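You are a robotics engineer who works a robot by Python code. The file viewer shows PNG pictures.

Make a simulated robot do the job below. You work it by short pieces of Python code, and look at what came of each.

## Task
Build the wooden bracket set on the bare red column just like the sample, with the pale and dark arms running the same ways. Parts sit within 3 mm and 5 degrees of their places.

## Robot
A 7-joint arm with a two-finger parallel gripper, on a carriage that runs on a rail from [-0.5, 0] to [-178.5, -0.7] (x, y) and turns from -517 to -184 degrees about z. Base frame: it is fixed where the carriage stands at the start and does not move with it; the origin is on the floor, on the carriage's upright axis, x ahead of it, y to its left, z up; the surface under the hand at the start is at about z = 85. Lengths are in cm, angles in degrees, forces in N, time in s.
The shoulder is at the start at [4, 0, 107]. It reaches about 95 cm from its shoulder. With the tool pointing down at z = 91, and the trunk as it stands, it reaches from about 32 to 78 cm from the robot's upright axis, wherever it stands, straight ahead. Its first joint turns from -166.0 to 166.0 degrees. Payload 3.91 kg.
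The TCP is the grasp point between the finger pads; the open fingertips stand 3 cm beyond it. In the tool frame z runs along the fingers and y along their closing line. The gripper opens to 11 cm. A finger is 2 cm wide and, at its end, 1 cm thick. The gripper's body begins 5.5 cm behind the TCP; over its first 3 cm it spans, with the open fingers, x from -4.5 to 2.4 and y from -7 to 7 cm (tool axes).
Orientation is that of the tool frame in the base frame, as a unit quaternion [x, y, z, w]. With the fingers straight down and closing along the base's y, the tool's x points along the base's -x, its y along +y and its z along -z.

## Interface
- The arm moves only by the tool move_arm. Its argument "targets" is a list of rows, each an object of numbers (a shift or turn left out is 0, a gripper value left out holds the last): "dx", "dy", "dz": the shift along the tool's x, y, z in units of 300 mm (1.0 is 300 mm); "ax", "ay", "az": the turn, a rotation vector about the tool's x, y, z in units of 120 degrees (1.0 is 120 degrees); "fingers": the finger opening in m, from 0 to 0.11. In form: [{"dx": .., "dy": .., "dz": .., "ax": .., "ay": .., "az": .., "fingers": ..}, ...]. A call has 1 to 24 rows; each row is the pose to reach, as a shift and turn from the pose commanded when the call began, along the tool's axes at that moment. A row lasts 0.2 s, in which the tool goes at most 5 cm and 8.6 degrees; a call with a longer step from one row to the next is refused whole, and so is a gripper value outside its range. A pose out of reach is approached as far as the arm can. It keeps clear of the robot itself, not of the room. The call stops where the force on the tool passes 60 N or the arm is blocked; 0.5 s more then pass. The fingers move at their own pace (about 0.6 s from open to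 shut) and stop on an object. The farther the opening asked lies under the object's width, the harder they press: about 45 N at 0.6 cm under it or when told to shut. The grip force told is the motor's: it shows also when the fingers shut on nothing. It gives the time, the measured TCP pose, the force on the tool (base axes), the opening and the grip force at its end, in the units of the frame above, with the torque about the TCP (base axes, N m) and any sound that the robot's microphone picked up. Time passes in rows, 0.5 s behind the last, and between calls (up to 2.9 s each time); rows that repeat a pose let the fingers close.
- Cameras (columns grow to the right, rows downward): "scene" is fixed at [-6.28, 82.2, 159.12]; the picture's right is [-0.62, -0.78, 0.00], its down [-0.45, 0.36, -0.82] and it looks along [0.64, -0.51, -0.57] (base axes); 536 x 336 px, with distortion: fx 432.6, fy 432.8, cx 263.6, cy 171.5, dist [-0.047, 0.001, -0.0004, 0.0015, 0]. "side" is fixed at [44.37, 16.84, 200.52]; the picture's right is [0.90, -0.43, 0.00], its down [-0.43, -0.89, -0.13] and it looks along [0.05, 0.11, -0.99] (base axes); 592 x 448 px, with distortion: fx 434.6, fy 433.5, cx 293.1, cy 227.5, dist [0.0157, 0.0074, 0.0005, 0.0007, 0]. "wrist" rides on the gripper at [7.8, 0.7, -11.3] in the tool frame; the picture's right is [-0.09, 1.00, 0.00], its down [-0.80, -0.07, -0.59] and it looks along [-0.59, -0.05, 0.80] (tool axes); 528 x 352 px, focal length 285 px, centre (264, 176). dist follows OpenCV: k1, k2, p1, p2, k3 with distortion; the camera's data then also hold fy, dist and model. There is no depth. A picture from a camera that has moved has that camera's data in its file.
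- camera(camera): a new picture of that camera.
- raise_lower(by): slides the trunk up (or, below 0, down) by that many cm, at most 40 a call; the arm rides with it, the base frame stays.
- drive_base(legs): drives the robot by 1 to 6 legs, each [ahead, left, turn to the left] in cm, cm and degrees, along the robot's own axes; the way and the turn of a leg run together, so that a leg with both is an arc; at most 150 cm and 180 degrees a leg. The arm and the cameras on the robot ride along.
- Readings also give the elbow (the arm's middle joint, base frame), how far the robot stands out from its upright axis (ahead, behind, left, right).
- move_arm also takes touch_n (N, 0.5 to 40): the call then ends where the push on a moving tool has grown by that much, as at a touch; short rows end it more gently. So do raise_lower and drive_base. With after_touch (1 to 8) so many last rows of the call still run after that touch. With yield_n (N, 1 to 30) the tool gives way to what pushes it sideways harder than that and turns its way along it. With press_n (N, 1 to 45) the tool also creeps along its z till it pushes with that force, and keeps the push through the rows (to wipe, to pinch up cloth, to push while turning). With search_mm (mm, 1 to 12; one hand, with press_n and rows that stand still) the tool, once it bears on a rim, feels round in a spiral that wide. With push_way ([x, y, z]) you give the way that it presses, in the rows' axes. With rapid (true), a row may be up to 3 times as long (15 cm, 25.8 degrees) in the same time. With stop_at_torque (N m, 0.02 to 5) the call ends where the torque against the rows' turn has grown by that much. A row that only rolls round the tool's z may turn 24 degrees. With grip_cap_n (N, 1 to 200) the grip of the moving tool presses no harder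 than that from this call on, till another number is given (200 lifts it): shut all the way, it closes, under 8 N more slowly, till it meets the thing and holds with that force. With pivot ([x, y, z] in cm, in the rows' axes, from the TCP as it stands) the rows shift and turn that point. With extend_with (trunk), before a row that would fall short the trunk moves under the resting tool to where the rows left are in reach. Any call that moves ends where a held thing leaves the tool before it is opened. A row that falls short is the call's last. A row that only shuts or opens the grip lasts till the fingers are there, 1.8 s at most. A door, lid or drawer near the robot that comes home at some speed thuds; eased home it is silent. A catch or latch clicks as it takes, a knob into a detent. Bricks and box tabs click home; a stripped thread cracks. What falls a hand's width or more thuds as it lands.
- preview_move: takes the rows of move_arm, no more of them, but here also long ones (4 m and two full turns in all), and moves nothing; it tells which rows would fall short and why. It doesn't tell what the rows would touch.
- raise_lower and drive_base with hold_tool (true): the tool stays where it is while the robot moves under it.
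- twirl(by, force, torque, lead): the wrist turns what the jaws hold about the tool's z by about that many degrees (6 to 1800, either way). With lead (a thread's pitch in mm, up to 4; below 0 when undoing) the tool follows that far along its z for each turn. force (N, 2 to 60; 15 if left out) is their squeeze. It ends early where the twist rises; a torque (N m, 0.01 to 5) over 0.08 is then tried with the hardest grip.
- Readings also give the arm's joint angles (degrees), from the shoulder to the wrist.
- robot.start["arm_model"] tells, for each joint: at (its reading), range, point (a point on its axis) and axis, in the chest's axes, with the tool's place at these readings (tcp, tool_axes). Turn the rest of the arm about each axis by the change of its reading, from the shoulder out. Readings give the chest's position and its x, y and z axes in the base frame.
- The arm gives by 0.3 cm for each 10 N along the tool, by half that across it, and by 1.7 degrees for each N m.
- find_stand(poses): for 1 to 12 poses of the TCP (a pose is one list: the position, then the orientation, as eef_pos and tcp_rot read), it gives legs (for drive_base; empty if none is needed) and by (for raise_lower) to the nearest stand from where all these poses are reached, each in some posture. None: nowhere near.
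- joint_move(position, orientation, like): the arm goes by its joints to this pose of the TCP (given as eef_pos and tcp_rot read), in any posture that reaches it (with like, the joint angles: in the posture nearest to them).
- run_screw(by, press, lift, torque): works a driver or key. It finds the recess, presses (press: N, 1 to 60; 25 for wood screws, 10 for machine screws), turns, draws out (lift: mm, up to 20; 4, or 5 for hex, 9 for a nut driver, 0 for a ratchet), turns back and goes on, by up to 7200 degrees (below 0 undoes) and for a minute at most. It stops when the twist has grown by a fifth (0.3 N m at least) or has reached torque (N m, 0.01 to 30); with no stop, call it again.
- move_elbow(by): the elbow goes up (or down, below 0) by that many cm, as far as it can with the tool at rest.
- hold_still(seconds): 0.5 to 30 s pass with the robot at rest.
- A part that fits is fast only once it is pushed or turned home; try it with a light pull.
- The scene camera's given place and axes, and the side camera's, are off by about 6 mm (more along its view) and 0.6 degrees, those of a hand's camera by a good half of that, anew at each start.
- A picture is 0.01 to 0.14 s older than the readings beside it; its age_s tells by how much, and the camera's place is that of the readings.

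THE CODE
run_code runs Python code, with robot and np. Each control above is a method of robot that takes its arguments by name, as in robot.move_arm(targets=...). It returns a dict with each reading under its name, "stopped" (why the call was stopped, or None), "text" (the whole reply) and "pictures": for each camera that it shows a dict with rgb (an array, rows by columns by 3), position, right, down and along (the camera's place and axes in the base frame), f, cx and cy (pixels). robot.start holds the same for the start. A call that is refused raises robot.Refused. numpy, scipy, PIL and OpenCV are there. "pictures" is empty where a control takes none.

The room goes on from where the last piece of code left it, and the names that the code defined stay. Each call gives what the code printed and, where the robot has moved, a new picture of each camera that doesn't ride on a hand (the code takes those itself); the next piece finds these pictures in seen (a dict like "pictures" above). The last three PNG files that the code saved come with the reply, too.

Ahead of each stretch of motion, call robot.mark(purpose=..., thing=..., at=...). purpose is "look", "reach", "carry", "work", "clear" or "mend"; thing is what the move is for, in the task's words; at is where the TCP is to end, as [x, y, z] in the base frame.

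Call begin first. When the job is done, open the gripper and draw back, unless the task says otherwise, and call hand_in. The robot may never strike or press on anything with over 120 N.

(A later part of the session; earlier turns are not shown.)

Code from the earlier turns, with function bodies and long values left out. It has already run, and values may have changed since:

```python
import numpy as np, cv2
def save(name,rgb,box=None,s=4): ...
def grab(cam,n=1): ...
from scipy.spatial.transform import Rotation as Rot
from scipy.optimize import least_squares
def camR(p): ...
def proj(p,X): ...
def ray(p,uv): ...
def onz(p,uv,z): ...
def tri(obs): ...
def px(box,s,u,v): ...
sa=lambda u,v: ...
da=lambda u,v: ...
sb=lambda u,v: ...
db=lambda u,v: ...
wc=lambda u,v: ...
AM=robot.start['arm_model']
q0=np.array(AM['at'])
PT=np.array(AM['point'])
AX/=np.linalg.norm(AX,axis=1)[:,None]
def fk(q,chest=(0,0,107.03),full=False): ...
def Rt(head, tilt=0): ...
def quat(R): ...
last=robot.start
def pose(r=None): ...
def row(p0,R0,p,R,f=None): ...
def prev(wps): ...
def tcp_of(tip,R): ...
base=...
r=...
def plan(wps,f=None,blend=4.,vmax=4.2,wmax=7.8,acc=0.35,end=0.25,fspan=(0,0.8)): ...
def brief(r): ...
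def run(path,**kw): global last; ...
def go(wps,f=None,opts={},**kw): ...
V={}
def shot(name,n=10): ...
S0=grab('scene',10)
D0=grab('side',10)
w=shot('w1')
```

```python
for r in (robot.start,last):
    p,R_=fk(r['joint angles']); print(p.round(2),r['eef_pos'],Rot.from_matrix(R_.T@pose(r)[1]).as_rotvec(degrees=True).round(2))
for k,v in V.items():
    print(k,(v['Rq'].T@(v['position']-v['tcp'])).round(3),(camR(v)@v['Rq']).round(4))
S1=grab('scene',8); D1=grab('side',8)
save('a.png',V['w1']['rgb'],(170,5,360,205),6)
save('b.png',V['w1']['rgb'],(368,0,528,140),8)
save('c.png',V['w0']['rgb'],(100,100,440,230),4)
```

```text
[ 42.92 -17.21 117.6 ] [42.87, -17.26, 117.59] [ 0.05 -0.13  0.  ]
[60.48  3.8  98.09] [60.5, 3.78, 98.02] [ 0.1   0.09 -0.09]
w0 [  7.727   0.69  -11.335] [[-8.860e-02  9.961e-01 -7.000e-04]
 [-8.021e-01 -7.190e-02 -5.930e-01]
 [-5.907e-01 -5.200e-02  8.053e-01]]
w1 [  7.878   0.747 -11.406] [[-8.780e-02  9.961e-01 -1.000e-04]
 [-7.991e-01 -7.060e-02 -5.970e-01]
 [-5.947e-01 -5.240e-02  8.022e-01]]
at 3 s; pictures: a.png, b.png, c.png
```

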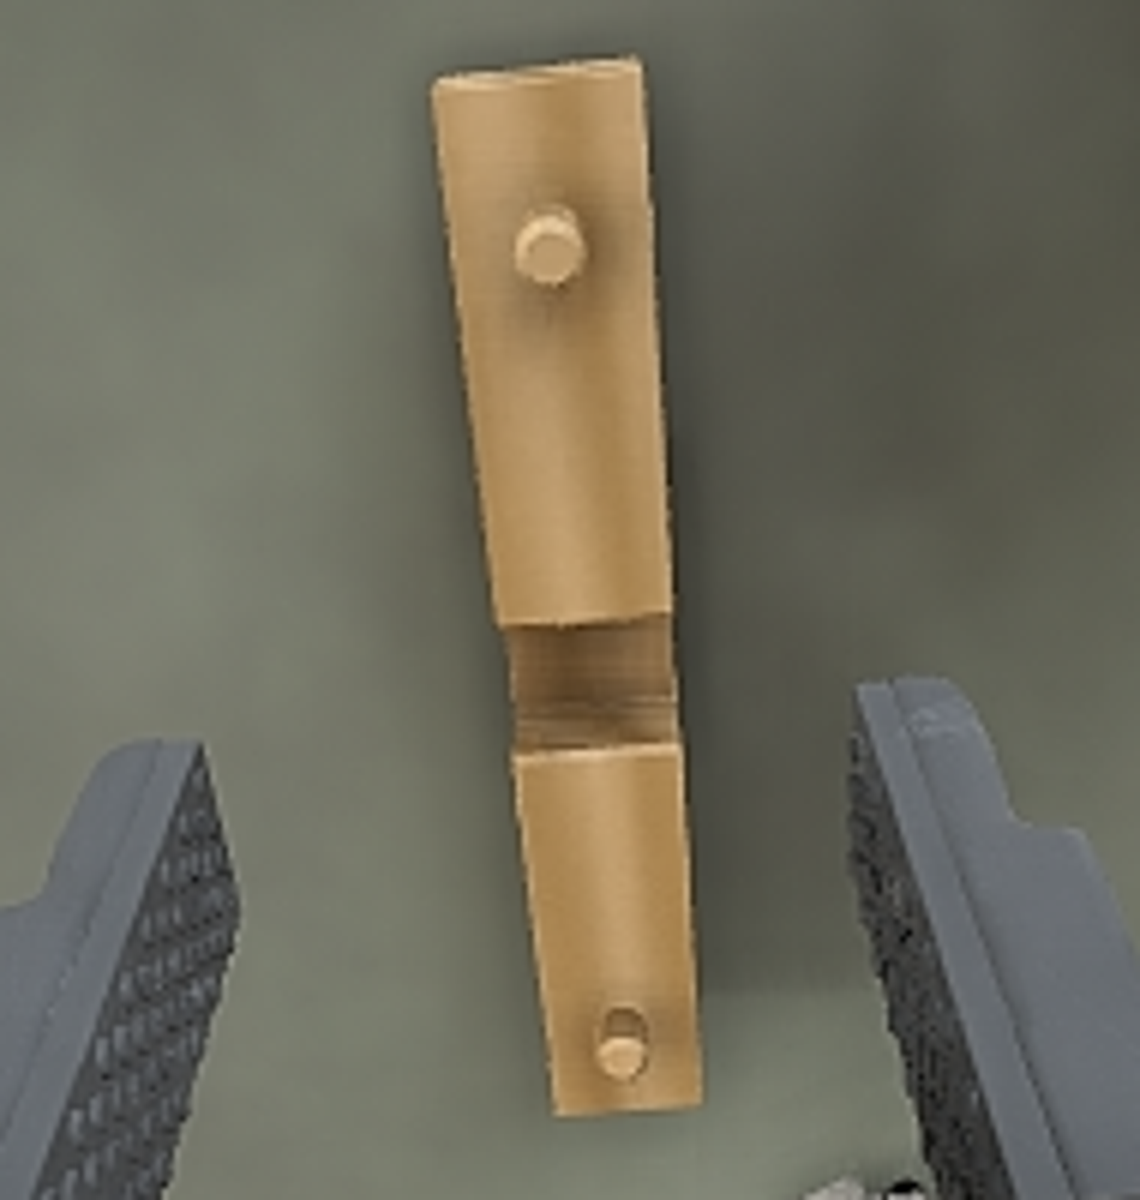

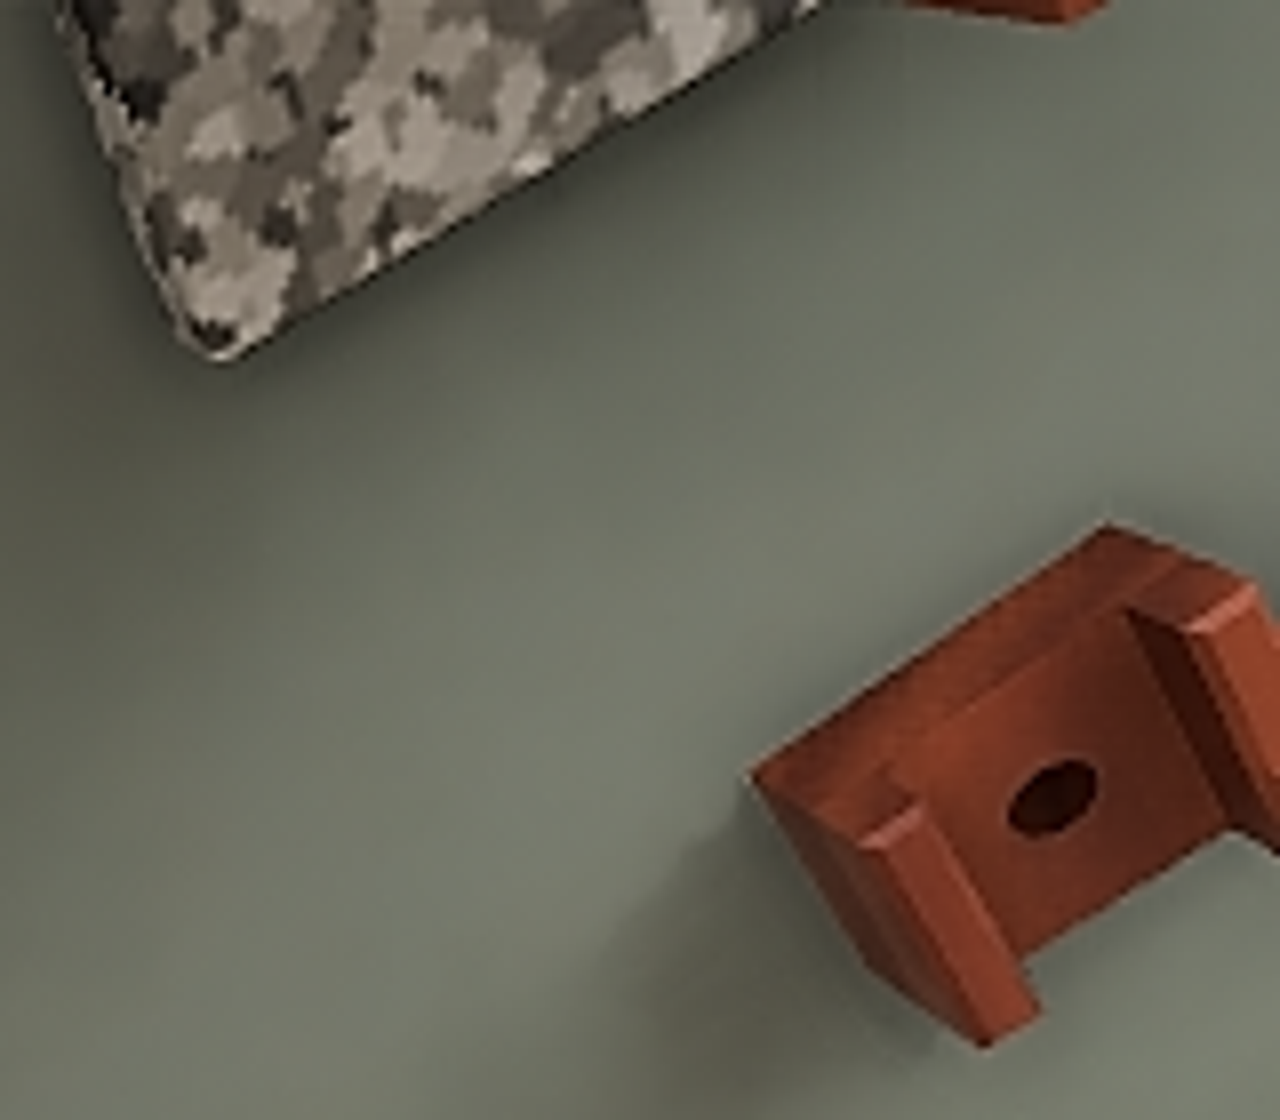

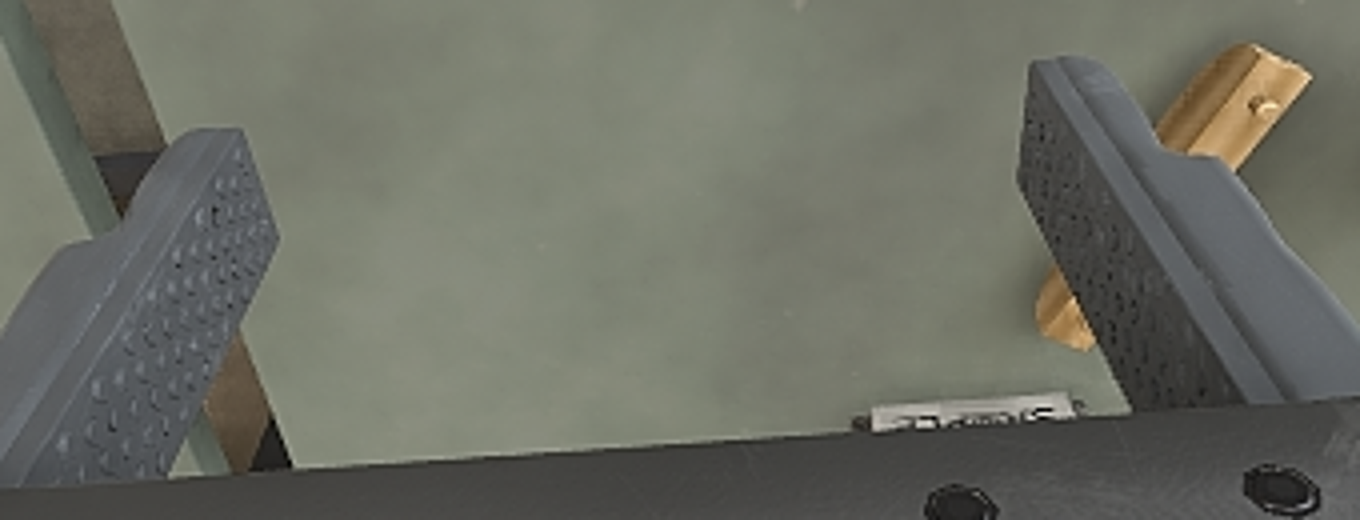

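```python
# ---- general bundle adjustment ----
PAR={}; PRI={}
def par(n,v,sd=None):
    PAR[n]=np.atleast_1d(np.array(v,float)); PRI[n]=None if sd is None else (PAR[n].copy(),np.broadcast_to(np.array(sd,float),PAR[n].shape).copy())
par('cw',np.zeros(6),[.35,.35,.45,.35,.35,.35]); par('cs',np.zeros(6),[.6,.6,1,.6,.6,.6]); par('cd',np.zeros(6),[.6,.6,1,.6,.6,.6])
for n,v,sd in (('zt',85,1),('w',2.4,.5),('h',3.2,.6),('Ls',15,1),('Ll',24,1),('nw',2.4,.5),('po',5.7,.5),('ph',.7,.3),('bl',3.2,.5),('bw',3.8,.5),('bf',1.2,.5),('bh',2.2,.5),('bc',2.6,.5),('cs_',6.8,1),('cc',2.6,.5),('ct',10,1),('cf',8.5,1),('fz',3,.05),('fw',1,.1)): par(n,v,sd)
for n,v in dict(sp=[62.2,3,152],sd=[67.5,66.5,77.6],lp=[65.2,36.3,-11.4],ld=[44.6,1.7,79],b1=[72.2,20.6,8],b2=[78.5,53.4,-18],b3=[54.5,51,-13],b4=[46.3,42.8,20],cap=[57.2,20.4,0]).items(): par(n,v,[3,3,20])
def mount():
    Rm=Rot.from_matrix([v['Rq'].T@camR(v).T for v in V.values()]).mean().as_matrix()
    tm=np.mean([(camR(v).T@Rm.T).T@(v['position']-v['tcp']) for v in V.values()],0)
    return Rm,tm
RM,TM=mount()
def toolpose(v):
    R=Rot.from_matrix(camR(v).T@RM.T).as_matrix(); return v['position']-R@TM,R
def cam(name,Pp=None):
    Pp=Pp or PAR
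    p,c=(S0,Pp['cs']) if name=='S' else (D0,Pp['cd']) if name=='D' else (V[name],Pp['cw'])
    R=camR(p); R2=Rot.from_rotvec(c[3:],degrees=True).as_matrix().T@R
    q=dict(p); q['position']=p['position']+R.T@c[:3]; q['right'],q['down'],q['along']=R2; return q
def Rz(a): a=np.radians(a); return np.array([[np.cos(a),-np.sin(a),0],[np.sin(a),np.cos(a),0],[0,0,1]])
def frame(o,view,Pp=None):
    Pp=Pp or PAR
    if o=='tool': return toolpose(V[view])
    v=Pp[o]
    if o.startswith('pt'): return v,np.eye(3)
    if len(v)==3: return np.array([v[0],v[1],Pp['zt'][0]]),Rz(v[2])
    if len(v)==4: return np.array([v[0],v[1],v[3]]),Rz(v[2])
    R=Rot.from_euler('ZYX',v[3:],degrees=True).as_matrix()
    if o.startswith('H'):
        p,Rr=toolpose(V[view]); return p+Rr@v[:3],Rr@np.diag([1,-1,-1.])@R
    return v[:3],R
OBS=[]
def ob(view,o,conv,d,sd=.4):
    for e,uv in d.items(): OBS.append((view,o,e,compile(e,'e','eval'),conv(*uv),sd))
def dims(Pp=None): return {k:v[0] for k,v in (Pp or PAR).items() if len(v)==1}
def resid(Pp,obs):
    dm=dims(Pp); C={}; Fm={}; out=[]
    for view,o,e,ce,uv,sd in obs:
        if view not in C: C[view]=cam(view,Pp)
        if (o,view) not in Fm: Fm[o,view]=frame(o,view,Pp)
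        t,R=Fm[o,view]; out.append((proj(C[view],t+R@np.array(eval(ce,{},dm),float))[0]-uv)/sd)
    return np.array(out)
EXTRA=[]
def solve(free=None,show=True):
    names=free or list(PAR); x0=np.concatenate([PAR[n] for n in names])
    obs=OBS if free is None else [o for o in OBS if o[1] in free]
    def un(x):
        Pp=dict(PAR); i=0
        for n in names: k=len(PAR[n]); Pp[n]=x[i:i+k]; i+=k
        return Pp
    def fun(x):
        Pp=un(x); return np.concatenate([resid(Pp,obs).ravel()]+[(Pp[n]-PRI[n][0])/PRI[n][1] for n in names if PRI[n]]+[np.atleast_1d(g(Pp)) for g in EXTRA])
    s=least_squares(fun,x0,loss='soft_l1',f_scale=2,max_nfev=40); PAR.update(un(s.x))
    SD=un(np.sqrt(np.diag(np.linalg.pinv(s.jac.T@s.jac))))
    if show:
        for n in names:
            if len(PAR[n])>1: print(n,PAR[n].round(2),'+-',SD[n].round(2))
        print(', '.join('%s %.2f(%.2f)'%(n,PAR[n][0],SD[n][0]) for n in names if len(PAR[n])==1))
        r=resid(PAR,obs); print('rms',np.sqrt((r**2).mean()).round(2))
        for o,x in zip(obs,r):
            if np.abs(x).max()>2.5: print('  out',o[:3],(x*o[5]).round(1))
def cv(box,s): return lambda u,v:px(box,s,u,v)
np.set_printoptions(suppress=True,linewidth=160)
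c=cv((170,5),6)
ob('w1','sp',c,{'Ls/2,w/2,h':(432,87),'Ls/2,-w/2,h':(641,66),'-Ls/2,w/2,h':(553,1117),'-Ls/2,-w/2,h':(703,1105),'nw/2,w/2,h':(498,628),'nw/2,-w/2,h':(672,612),'-nw/2,w/2,h':(513,757),'-nw/2,-w/2,h':(683,742),'-nw/2,w/2,h/2':(515,712),'-nw/2,-w/2,h/2':(677,698),'po,0,h+ph':(550,253),'-po,0,h+ph':(621,1061)})
ob('w1','tool',c,{'fw,-3,fz':(203,741),'-fw,-3,fz':(241,905),'fw,3,fz':(857,685),'-fw,3,fz':(846,850)},.6)
c=cv((100,100),4)
ob('w0','tool',c,{'fw,-5.5,fz':(242,128),'-fw,-5.5,fz':(280,238),'fw,5.5,fz':(1030,61),'-fw,5.5,fz':(1017,176)},.6)
ob('w0','sp',c,{'Ls/2,w/2,h':(1257,50),'Ls/2,-w/2,h':(1312,76),'po,0,h+ph':(1266,108)},.6)
ob('w1','b1',cv((368,0),8),{'-bl/2,-bw/2,0':(749,775),'-bl/2,bw/2,0':(1108,521),'bl/2,-bw/2,0':(868,968),'-bl/2,-bw/2,bh':(868,848),'-bl/2,-bc/2,bh':(920,806),'bl/2,-bw/2,bh':(985,1053),'bl/2,-bc/2,bh':(1045,1011),'-bl/2,bc/2,bh':(1192,630),'-bl/2,bw/2,bh':(1256,585),'-bl/2,bc/2,bf':(1125,608),'bl/2,bc/2,bf':(1228,833),'0,0,bf':(1053,798)},.5)
c=cv((300,0),5)
ob('w0','ld',c,{'-Ll/2,w/2,h':(78,117),'-Ll/2,-w/2,h':(61,217),'Ll/2,w/2,h':(956,220),'Ll/2,-w/2,h':(911,310)})
ob('w0','b1',c,{'0,0,bf':(849,929),'-bl/2,-bw/2,0':(783,889),'-bl/2,bw/2,0':(891,866),'bl/2,-bw/2,bh':(806,985),'bl/2,bw/2,bh':(912,964),'-bl/2,bw/2,bh':(922,895)},.5)
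ob('w0','cap',c,{'cs_/2,-cs_/2,ct':(1030,805),'cc/2,-cs_/2,ct':(1061,741)},.6)
for b,s_,d_ in (('b1',(1081,100),(815,1007)),('b2',(443,298),(623,365)),('b3',(764,584),(205,610)),('b4',(1050,610),(127,830))):
    ob('S',b,sa,{'0,0,bf':s_}); ob('D',b,da,{'0,0,bf':d_})
ob('S','sd',sa,{'po,0,h+ph':(112,567),'-po,0,h+ph':(403,477),'Ls/2,-w/2,h':(66,580),'-Ls/2,-w/2,h':(441,467)},.6); ob('D','sd',da,{'po,0,h+ph':(281,97),'-po,0,h+ph':(336,317),'Ls/2,w/2,h':(259,78),'Ls/2,-w/2,h':(294,71)},.6)
ob('S','sp',sb,{'po,0,h+ph':(580,648),'-po,0,h+ph':(506,507)},.7); ob('D','sp',db,{'po,0,h+ph':(350,488),'-po,0,h+ph':(559,497),'Ls/2,-w/2,h':(318,463),'Ls/2,w/2,h':(317,506),'-Ls/2,w/2,h':(587,520)},.5)
ob('S','lp',sa,{'Ll/2,w/2,h':(790,135),'Ll/2,-w/2,h':(833,122),'-Ll/2,w/2,h':(995,437),'-Ll/2,-w/2,h':(1045,420)},.5)
ob('D','lp',da,{'Ll/2,w/2,h':(773,690),'Ll/2,-w/2,h':(787,735),'-Ll/2,w/2,h':(290,812),'-Ll/2,-w/2,h':(302,860)},.5)
ob('S','ld',sb,{'Ll/2,-w/2,h':(620,825),'-Ll/2,w/2,h':(1080,692),'-Ll/2,-w/2,h':(1046,667)},.5)
ob('D','ld',db,{'Ll/2,-w/2,h':(149,445),'Ll/2,w/2,h':(110,455),'-Ll/2,w/2,h':(222,877),'-Ll/2,-w/2,h':(262,868)},.5)
ob('S','cap',sb,{'cs_/2,cs_/2,ct':(245,648),'cs_/2,-cs_/2,ct':(362,590),'-cs_/2,-cs_/2,ct':(473,660)},.6)
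ob('D','cap',db,{'cs_/2,cs_/2,ct':(277,171),'cs_/2,-cs_/2,ct':(331,277),'-cs_/2,-cs_/2,ct':(222,333),'-cs_/2,cs_/2,ct':(166,224)},.6)
ob('D','b2',da,{'-bl/2,bw/2,bh':(582,327),'bl/2,bw/2,bh':(651,316)},.6); ob('S','b2',sa,{'-bl/2,bw/2,0':(415,349),'-bl/2,-bw/2,0':(496,327),'bl/2,bw/2,bh':(392,272),'bl/2,-bw/2,bh':(474,252)},.6)
ob('D','b3',da,{'-bl/2,bw/2,bh':(165,578),'bl/2,bw/2,bh':(230,562)},.6); ob('S','b3',sa,{'-bl/2,bw/2,0':(739,647),'-bl/2,-bw/2,0':(825,617),'bl/2,bw/2,bh':(704,556),'bl/2,-bw/2,bh':(792,527)},.6)
ob('D','b4',da,{'-bl/2,bw/2,bh':(74,829),'bl/2,bw/2,bh':(118,778)},.6); ob('S','b4',sa,{'-bl/2,bw/2,0':(1068,677),'bl/2,bw/2,0':(991,646),'-bl/2,-bw/2,bh':(1110,577),'bl/2,-bw/2,bh':(1036,549)},.6)
solve()
```

```text
cw [ 0.28 -0.06 -0.14 -0.03 -0.03  0.26] +- [0.03 0.04 0.06 0.1  0.07 0.12]
cs [-0.4  -0.24  1.39 -0.48 -0.   -0.25] +- [0.39 0.37 0.36 0.19 0.18 0.13]
cd [ 0.17  0.14  0.59 -0.12  0.14  0.02] +- [0.48 0.42 0.29 0.21 0.25 0.16]
sp [ 62.75   3.07 151.9 ] +- [0.04 0.04 0.14]
sd [68.   66.33 77.15] +- [0.21 0.21 0.66]
lp [ 65.76  36.07 -11.28] +- [0.13 0.12 0.28]
ld [45.11  1.46 78.91] +- [0.05 0.06 0.15]
b1 [72.84 20.3  11.76] +- [0.1  0.06 0.37]
b2 [ 79.11  53.21 -14.13] +- [0.2  0.17 1.74]
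b3 [ 54.92  50.82 -12.1 ] +- [0.15 0.16 1.52]
b4 [46.7  42.53 24.37] +- [0.13 0.14 1.47]
cap [57.71 20.11  0.69] +- [0.09 0.08 0.77]
zt 84.62(0.15), w 2.39(0.02), h 3.00(0.08), Ls 15.06(0.08), Ll 24.03(0.07), nw 1.95(0.04), po 5.84(0.03), ph 0.88(0.05), bl 3.36(0.04), bw 3.79(0.03), bf 1.22(0.04), bh 2.12(0.04), bc 2.52(0.04), cs_ 6.66(0.08), cc 2.38(0.21), ct 9.72(0.10), cf 8.50(1.00), fz 3.00(0.05), fw 0.91(0.01)
rms 0.65
  out ('w0', 'sp', 'Ls/2,w/2,h') [1.5 0.6]
at 3 s; pictures: none, as the robot has not moved
```

```python
def ortho(view,ctr,z,half=5,res=100,yaw=0):
    c=cam(view) if isinstance(view,str) else view
    n=int(2*half*res); g=(np.arange(n)+.5)/res-half
    X,Y=np.meshgrid(g,-g); Pn=np.stack([X.ravel(),Y.ravel(),0*X.ravel()],1)@Rz(yaw).T+[ctr[0],ctr[1],z]
    uv=proj(c,Pn).astype(np.float32)
    return np.clip(cv2.remap(c['rgb'].astype(np.float32),uv[:,0].reshape(n,n),uv[:,1].reshape(n,n),cv2.INTER_CUBIC),0,255)
save('a.png',ortho('D',PAR['cap'],94.3),None,1)
save('b.png',S0['rgb'],(275,162,325,212),20)
save('c.png',V['w0']['rgb'],(470,95,528,170),13)
```

```text
at 3 s; pictures: a.png, b.png, c.png
```

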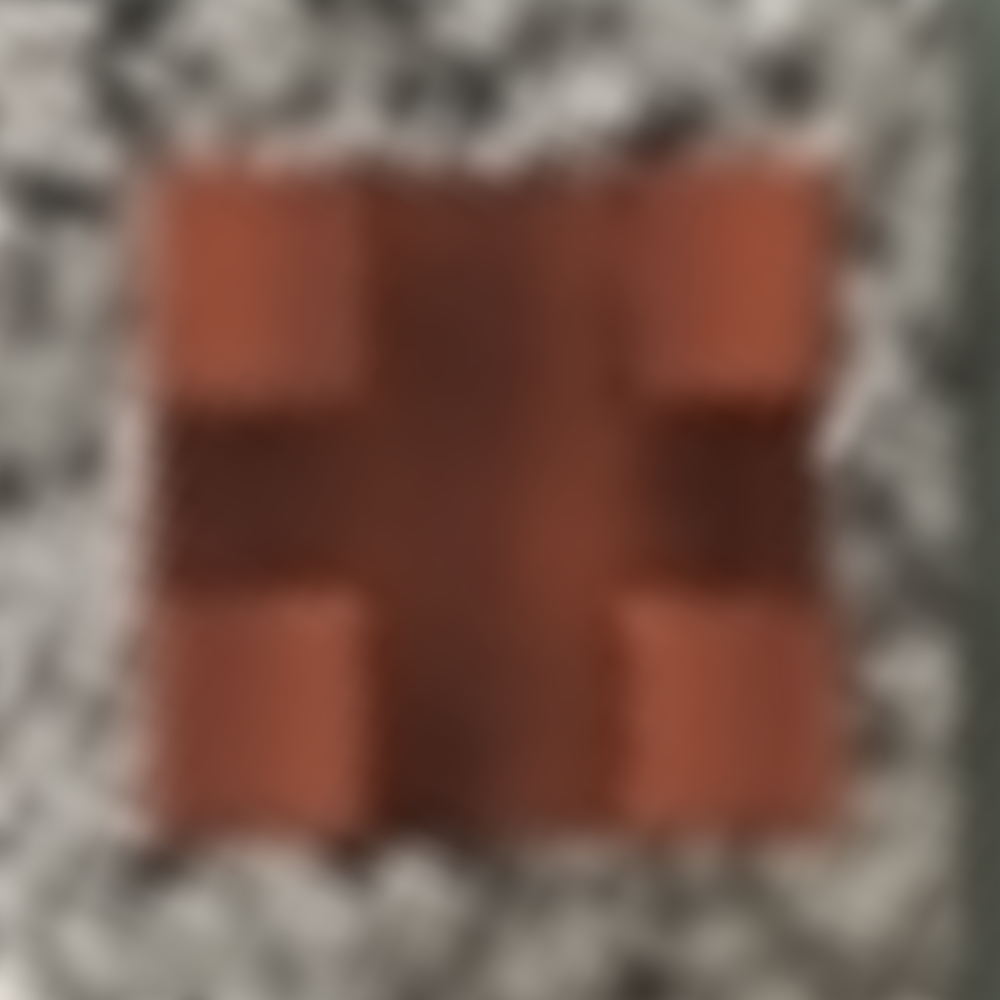

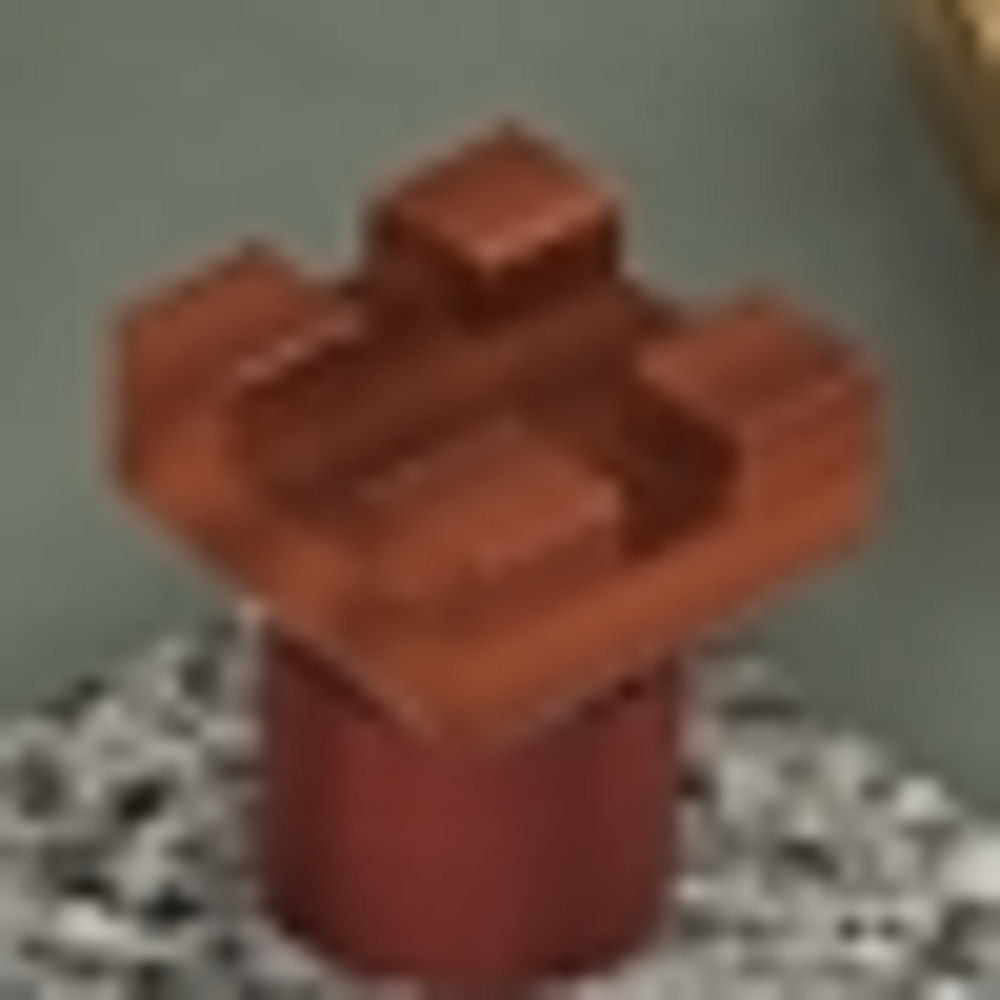

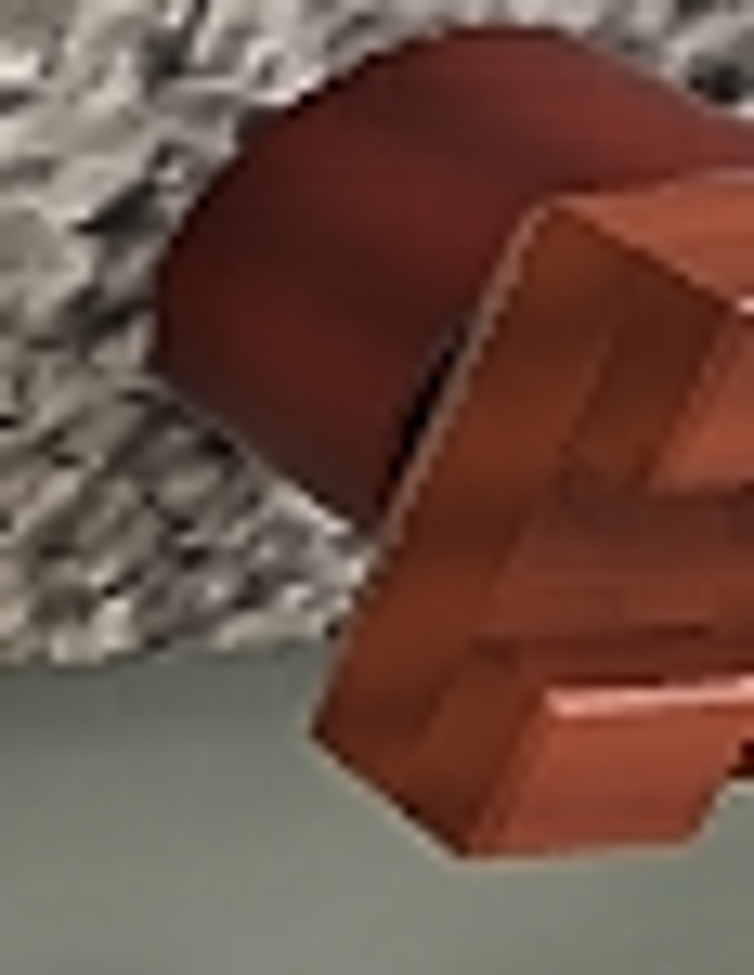

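```python
LOG=[]
def now():
    v=robot.camera(camera='wrist')['pictures']['wrist']; return toolpose(v)
CUR=now()
CMD=(np.array([42.91,-17.24,117.6]),Rt(180))
def apply(C,r):
    return C[0]+C[1]@np.array([r['dx'],r['dy'],r['dz']])*30, C[1]@Rot.from_rotvec(np.array([r['ax'],r['ay'],r['az']])*120,degrees=True).as_matrix()
CMD=apply(CMD,row(*pose(robot.start),[60.4,4.0,98],Rt(152)))
def rd(r): return np.array(r['eef_pos'],float),Rot.from_quat(r['tcp_rot']).as_matrix()
def pose(r=None): return rd(r) if r else CUR
def hd(R): return np.degrees(np.arctan2(R[0,1],-R[1,1]))
def err(): print('  est',CUR[0].round(2),'head %.2f'%hd(CUR[1]),'z',CUR[1][:,2].round(4),'| err vs cmd',(CUR[0]-CMD[0]).round(2),Rot.from_matrix(CUR[1]@CMD[1].T).as_rotvec(degrees=True).round(2))
def run(path,basis='cur',**kw):
    global last,CUR,CMD
    while path:
        p0,R0=CUR if basis=='cur' else CMD; part,path=path[:24],path[24:]
        rows=[row(p0,R0,*x) for x in part]
        last=robot.move_arm(targets=rows,**kw); brief(last); CUR=now(); CMD=apply(CMD,rows[-1]); err(); LOG.append((last,CUR,CMD))
        if last['stopped'] or 'press_n' in kw or 'yield_n' in kw: CMD=CUR
        if last['stopped']: break
    return last
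def shot(name,n=10):
    p=grab('wrist',n); p['tcp'],p['Rq']=rd(last); p['open']=last['opening']; p['q']=last['joint angles']; V[name]=p; return p
err()
t,R_=frame('sp',None); g=t+R_@[2.0,0,3.0-1.4+3]; print(g)
robot.mark(purpose='reach',thing='short pale arm',at=g.round(1).tolist())
Rg=Rt(PAR['sp'][2])
pth=plan([(g+[0,0,4],Rg),(g,Rg)],f=4.6,vmax=3)
run(pth+[(g,Rg,4.6),(g,Rg,0)])
w=shot('w2'); save('a.png',w['rgb'],(150,0,370,225),5.5)
```

```text
est [60.47  3.82 98.08] head 152.01 z [-0.0063 -0.0016 -1.    ] | err vs cmd [ 0.07 -0.2   0.1 ] [-0.09  0.25  0.01]
[60.99080569  4.01123729 89.21502394]
t 4.9 pos [60.83  4.15 89.01] head 151.98 z [ 0.0024  0.0015 -1.    ] F [0.3, -0.1, -0.7] T [0.02, -0.02, -0.01] open 2.34 44.7 q [-17.5, 44.9, -19.3, 91.3, 18.8, 46.9, 18.5] elbow [32.2, 7.84, 131.18] chest 107.04 STOP None
   mean force [-0.16, -0.06, 0.03]
   joints allow a turn about the tool's z of [180.0, -240.0]
  est [60.85  4.14 89.09] head 151.94 z [ 0.0016  0.003  -1.    ] | err vs cmd [-0.11 -0.08 -0.03] [0.08 0.15 0.05]
at 5 s; pictures: scene, side, a.png
```

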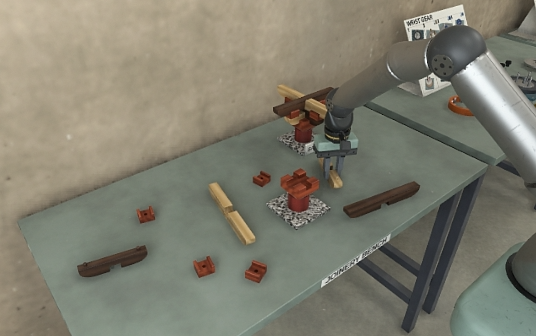

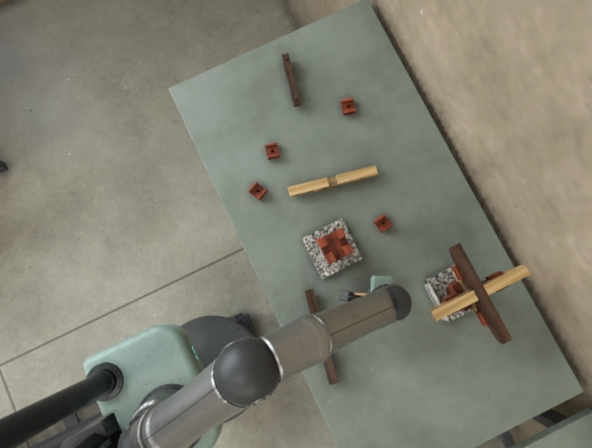

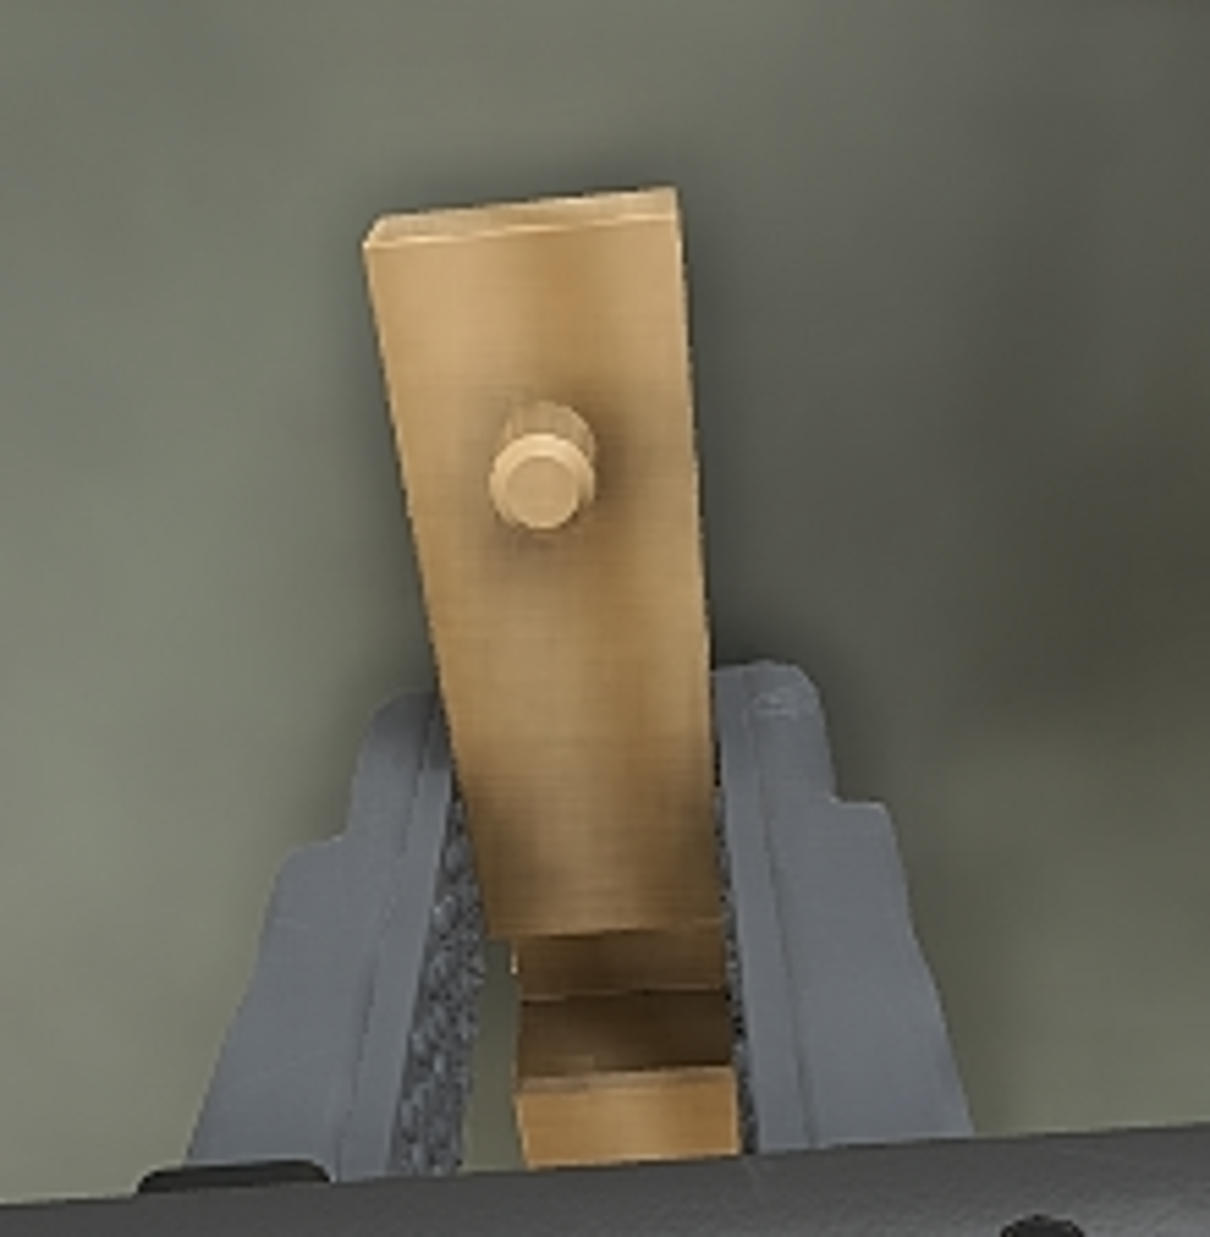

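```python
robot.mark(purpose='carry',thing='short pale arm',at=[57.7,22.2,97.6])
go([([59.3,7.5,101.5],Rt(140)),([57.71,22.2,102],Rt(90)),([57.71,22.2,100.0],Rt(90))],blend=[6,2])
w=shot('w3'); save('a.png',w['rgb'],(150,0,370,225),5.5); save('b.png',w['rgb'],None,2)
```

```text
12 rows
t 7.8 pos [57.77 22.35 99.94] head 90.16 z [ 0.0014  0.0014 -1.    ] F [0.4, 0.7, -0.7] T [0.01, 0.0, 0.02] open 2.34 44.9 q [-45.5, 40.4, -35.2, 85.1, 24.9, 62.4, 95.0] elbow [24.51, 17.67, 133.86] chest 107.02 STOP None
   joints allow a turn about the tool's z of [100.0, -320.0]
  est [57.85 22.28 99.83] head 90.08 z [ 0.0018 -0.0011 -1.    ] | err vs cmd [ 0.04 -0.02 -0.17] [0.01 0.05 0.13]
at 8 s; pictures: scene, side, a.png, b.png
```

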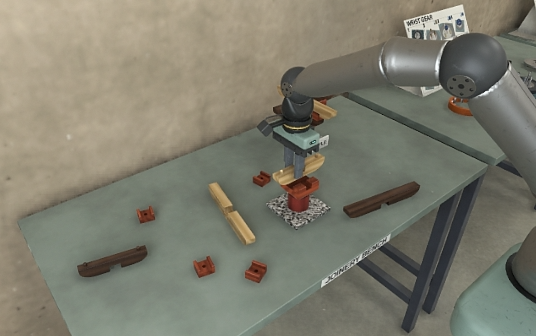

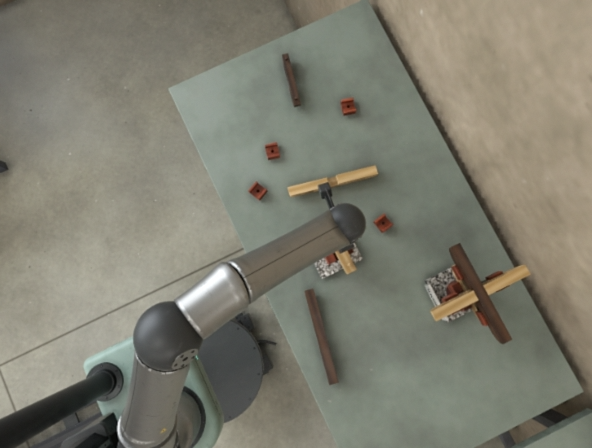

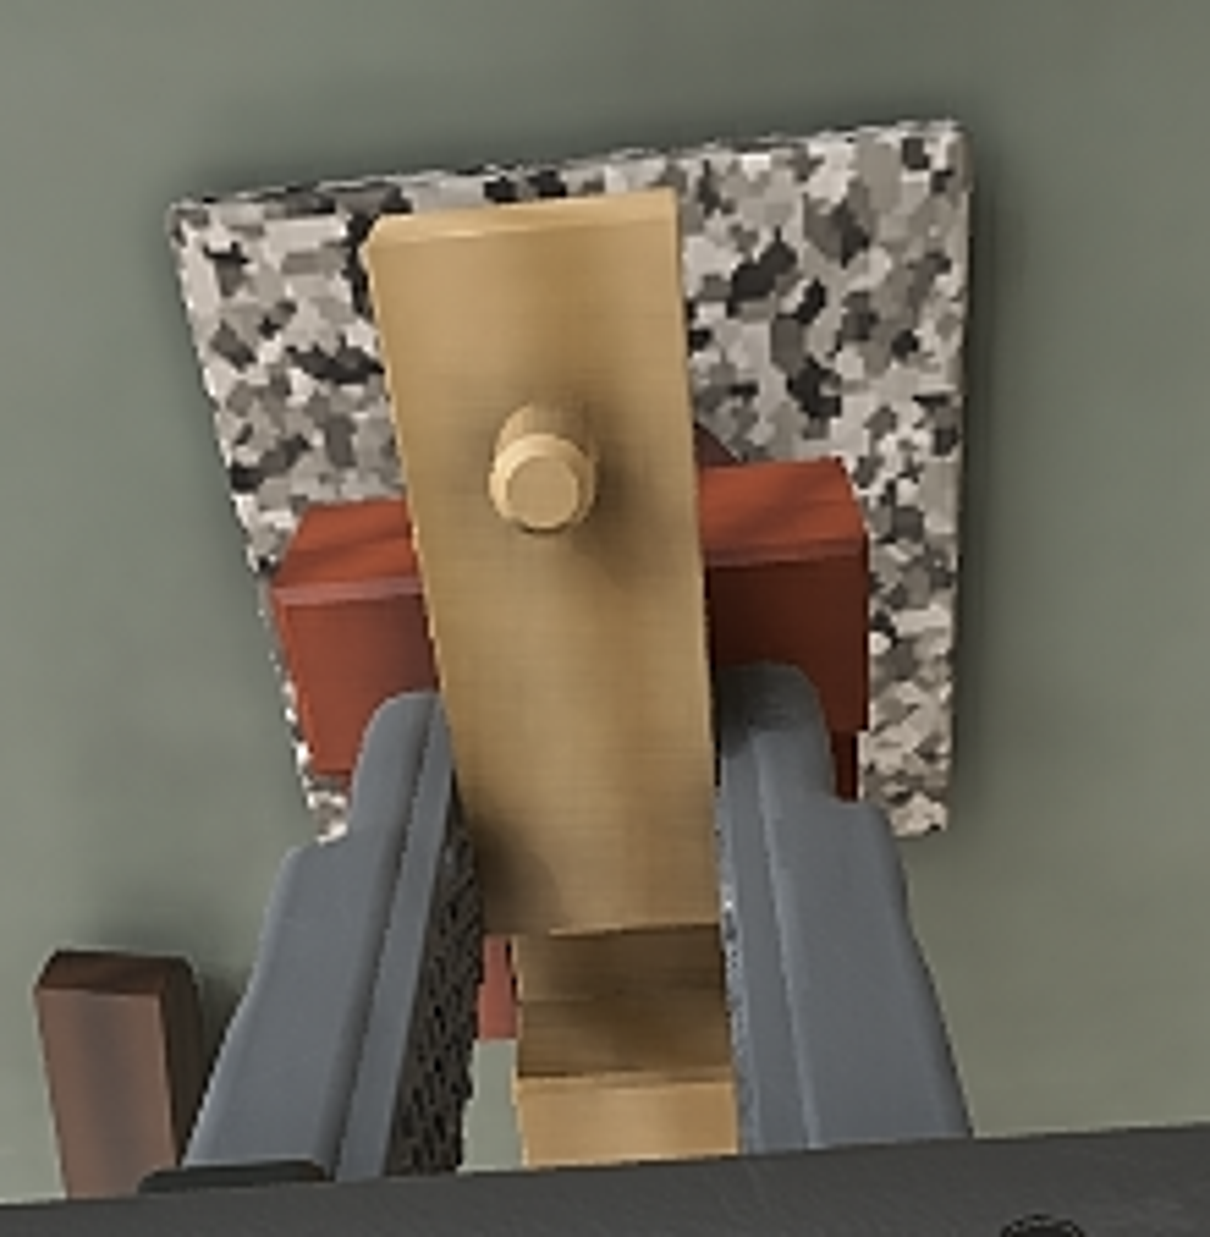

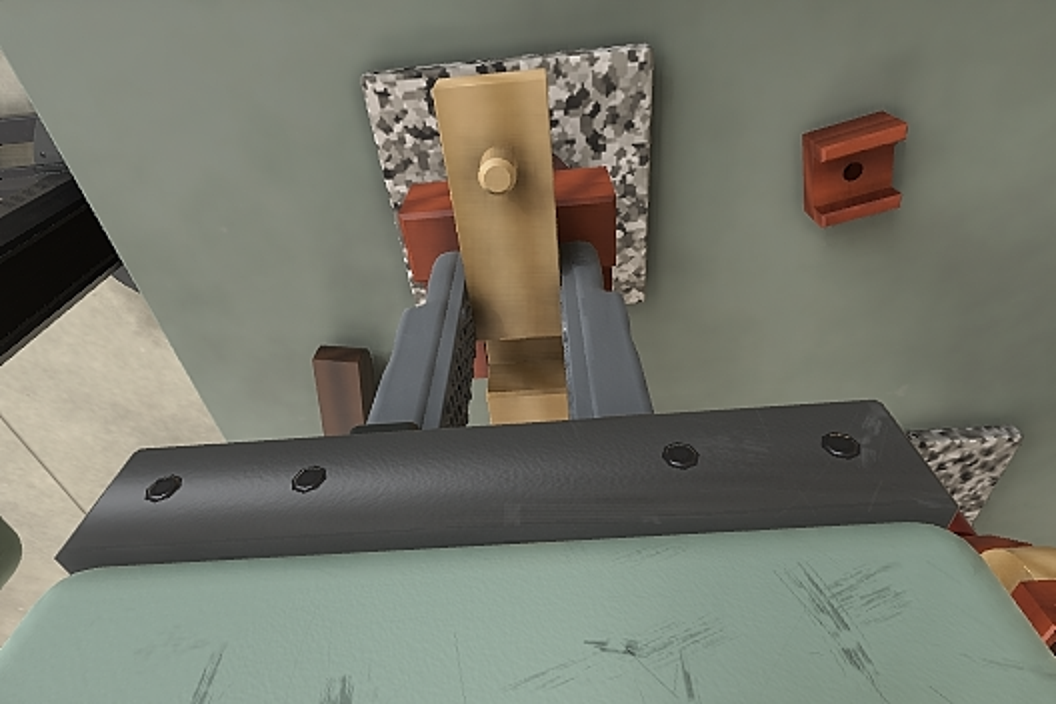

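```python
V['w0']['q']=robot.start['joint angles']; V['w1']['q']=[-18.3, 36.7, -20.9, 89.5, 14.8, 56.9, 21.1]
RM,TM=mount(); print(TM)
def cmp3():
    for k,v in V.items():
        pf,Rf=fk(v['q']); pc,Rc=toolpose(v)
        print(k,'cam-fk',(pc-pf).round(2),(v['position']-pf-Rf@TM).round(2),Rot.from_matrix(Rc@Rf.T).as_rotvec(degrees=True).round(2),'read-fk',(v['tcp']-pf).round(2),Rot.from_matrix(v['Rq']@Rf.T).as_rotvec(degrees=True).round(2))
cmp3()
save('a.png',w['rgb'],(190,75,320,200),9); save('b.png',w['rgb'],(390,45,465,120),12)
```

```text
[  7.78447262   0.73920628 -11.36001428]
w0 cam-fk [-0.02 -0.1  -0.06] [-0.01 -0.09 -0.05] [-0.04  0.02  0.01] read-fk [-0.05 -0.05 -0.01] [-0.05 -0.13 -0.  ]
w1 cam-fk [-0.03  0.02 -0.01] [-0.04  0.03 -0.02] [-0.15  0.04  0.15] read-fk [ 0.02 -0.02 -0.07] [-0.04  0.12  0.09]
w2 cam-fk [-0.17 -0.06  0.1 ] [-0.16 -0.06  0.11] [ 0.03  0.05 -0.03] read-fk [-0.16 -0.04  0.01] [-0.05 -0.02 -0.02]
w3 cam-fk [ 0.13  0.01 -0.02] [ 0.12  0.02 -0.02] [-0.04 -0.04 -0.02] read-fk [0.06 0.06 0.08] [ 0.09 -0.03  0.03]
at 8 s; pictures: a.png, b.png
```

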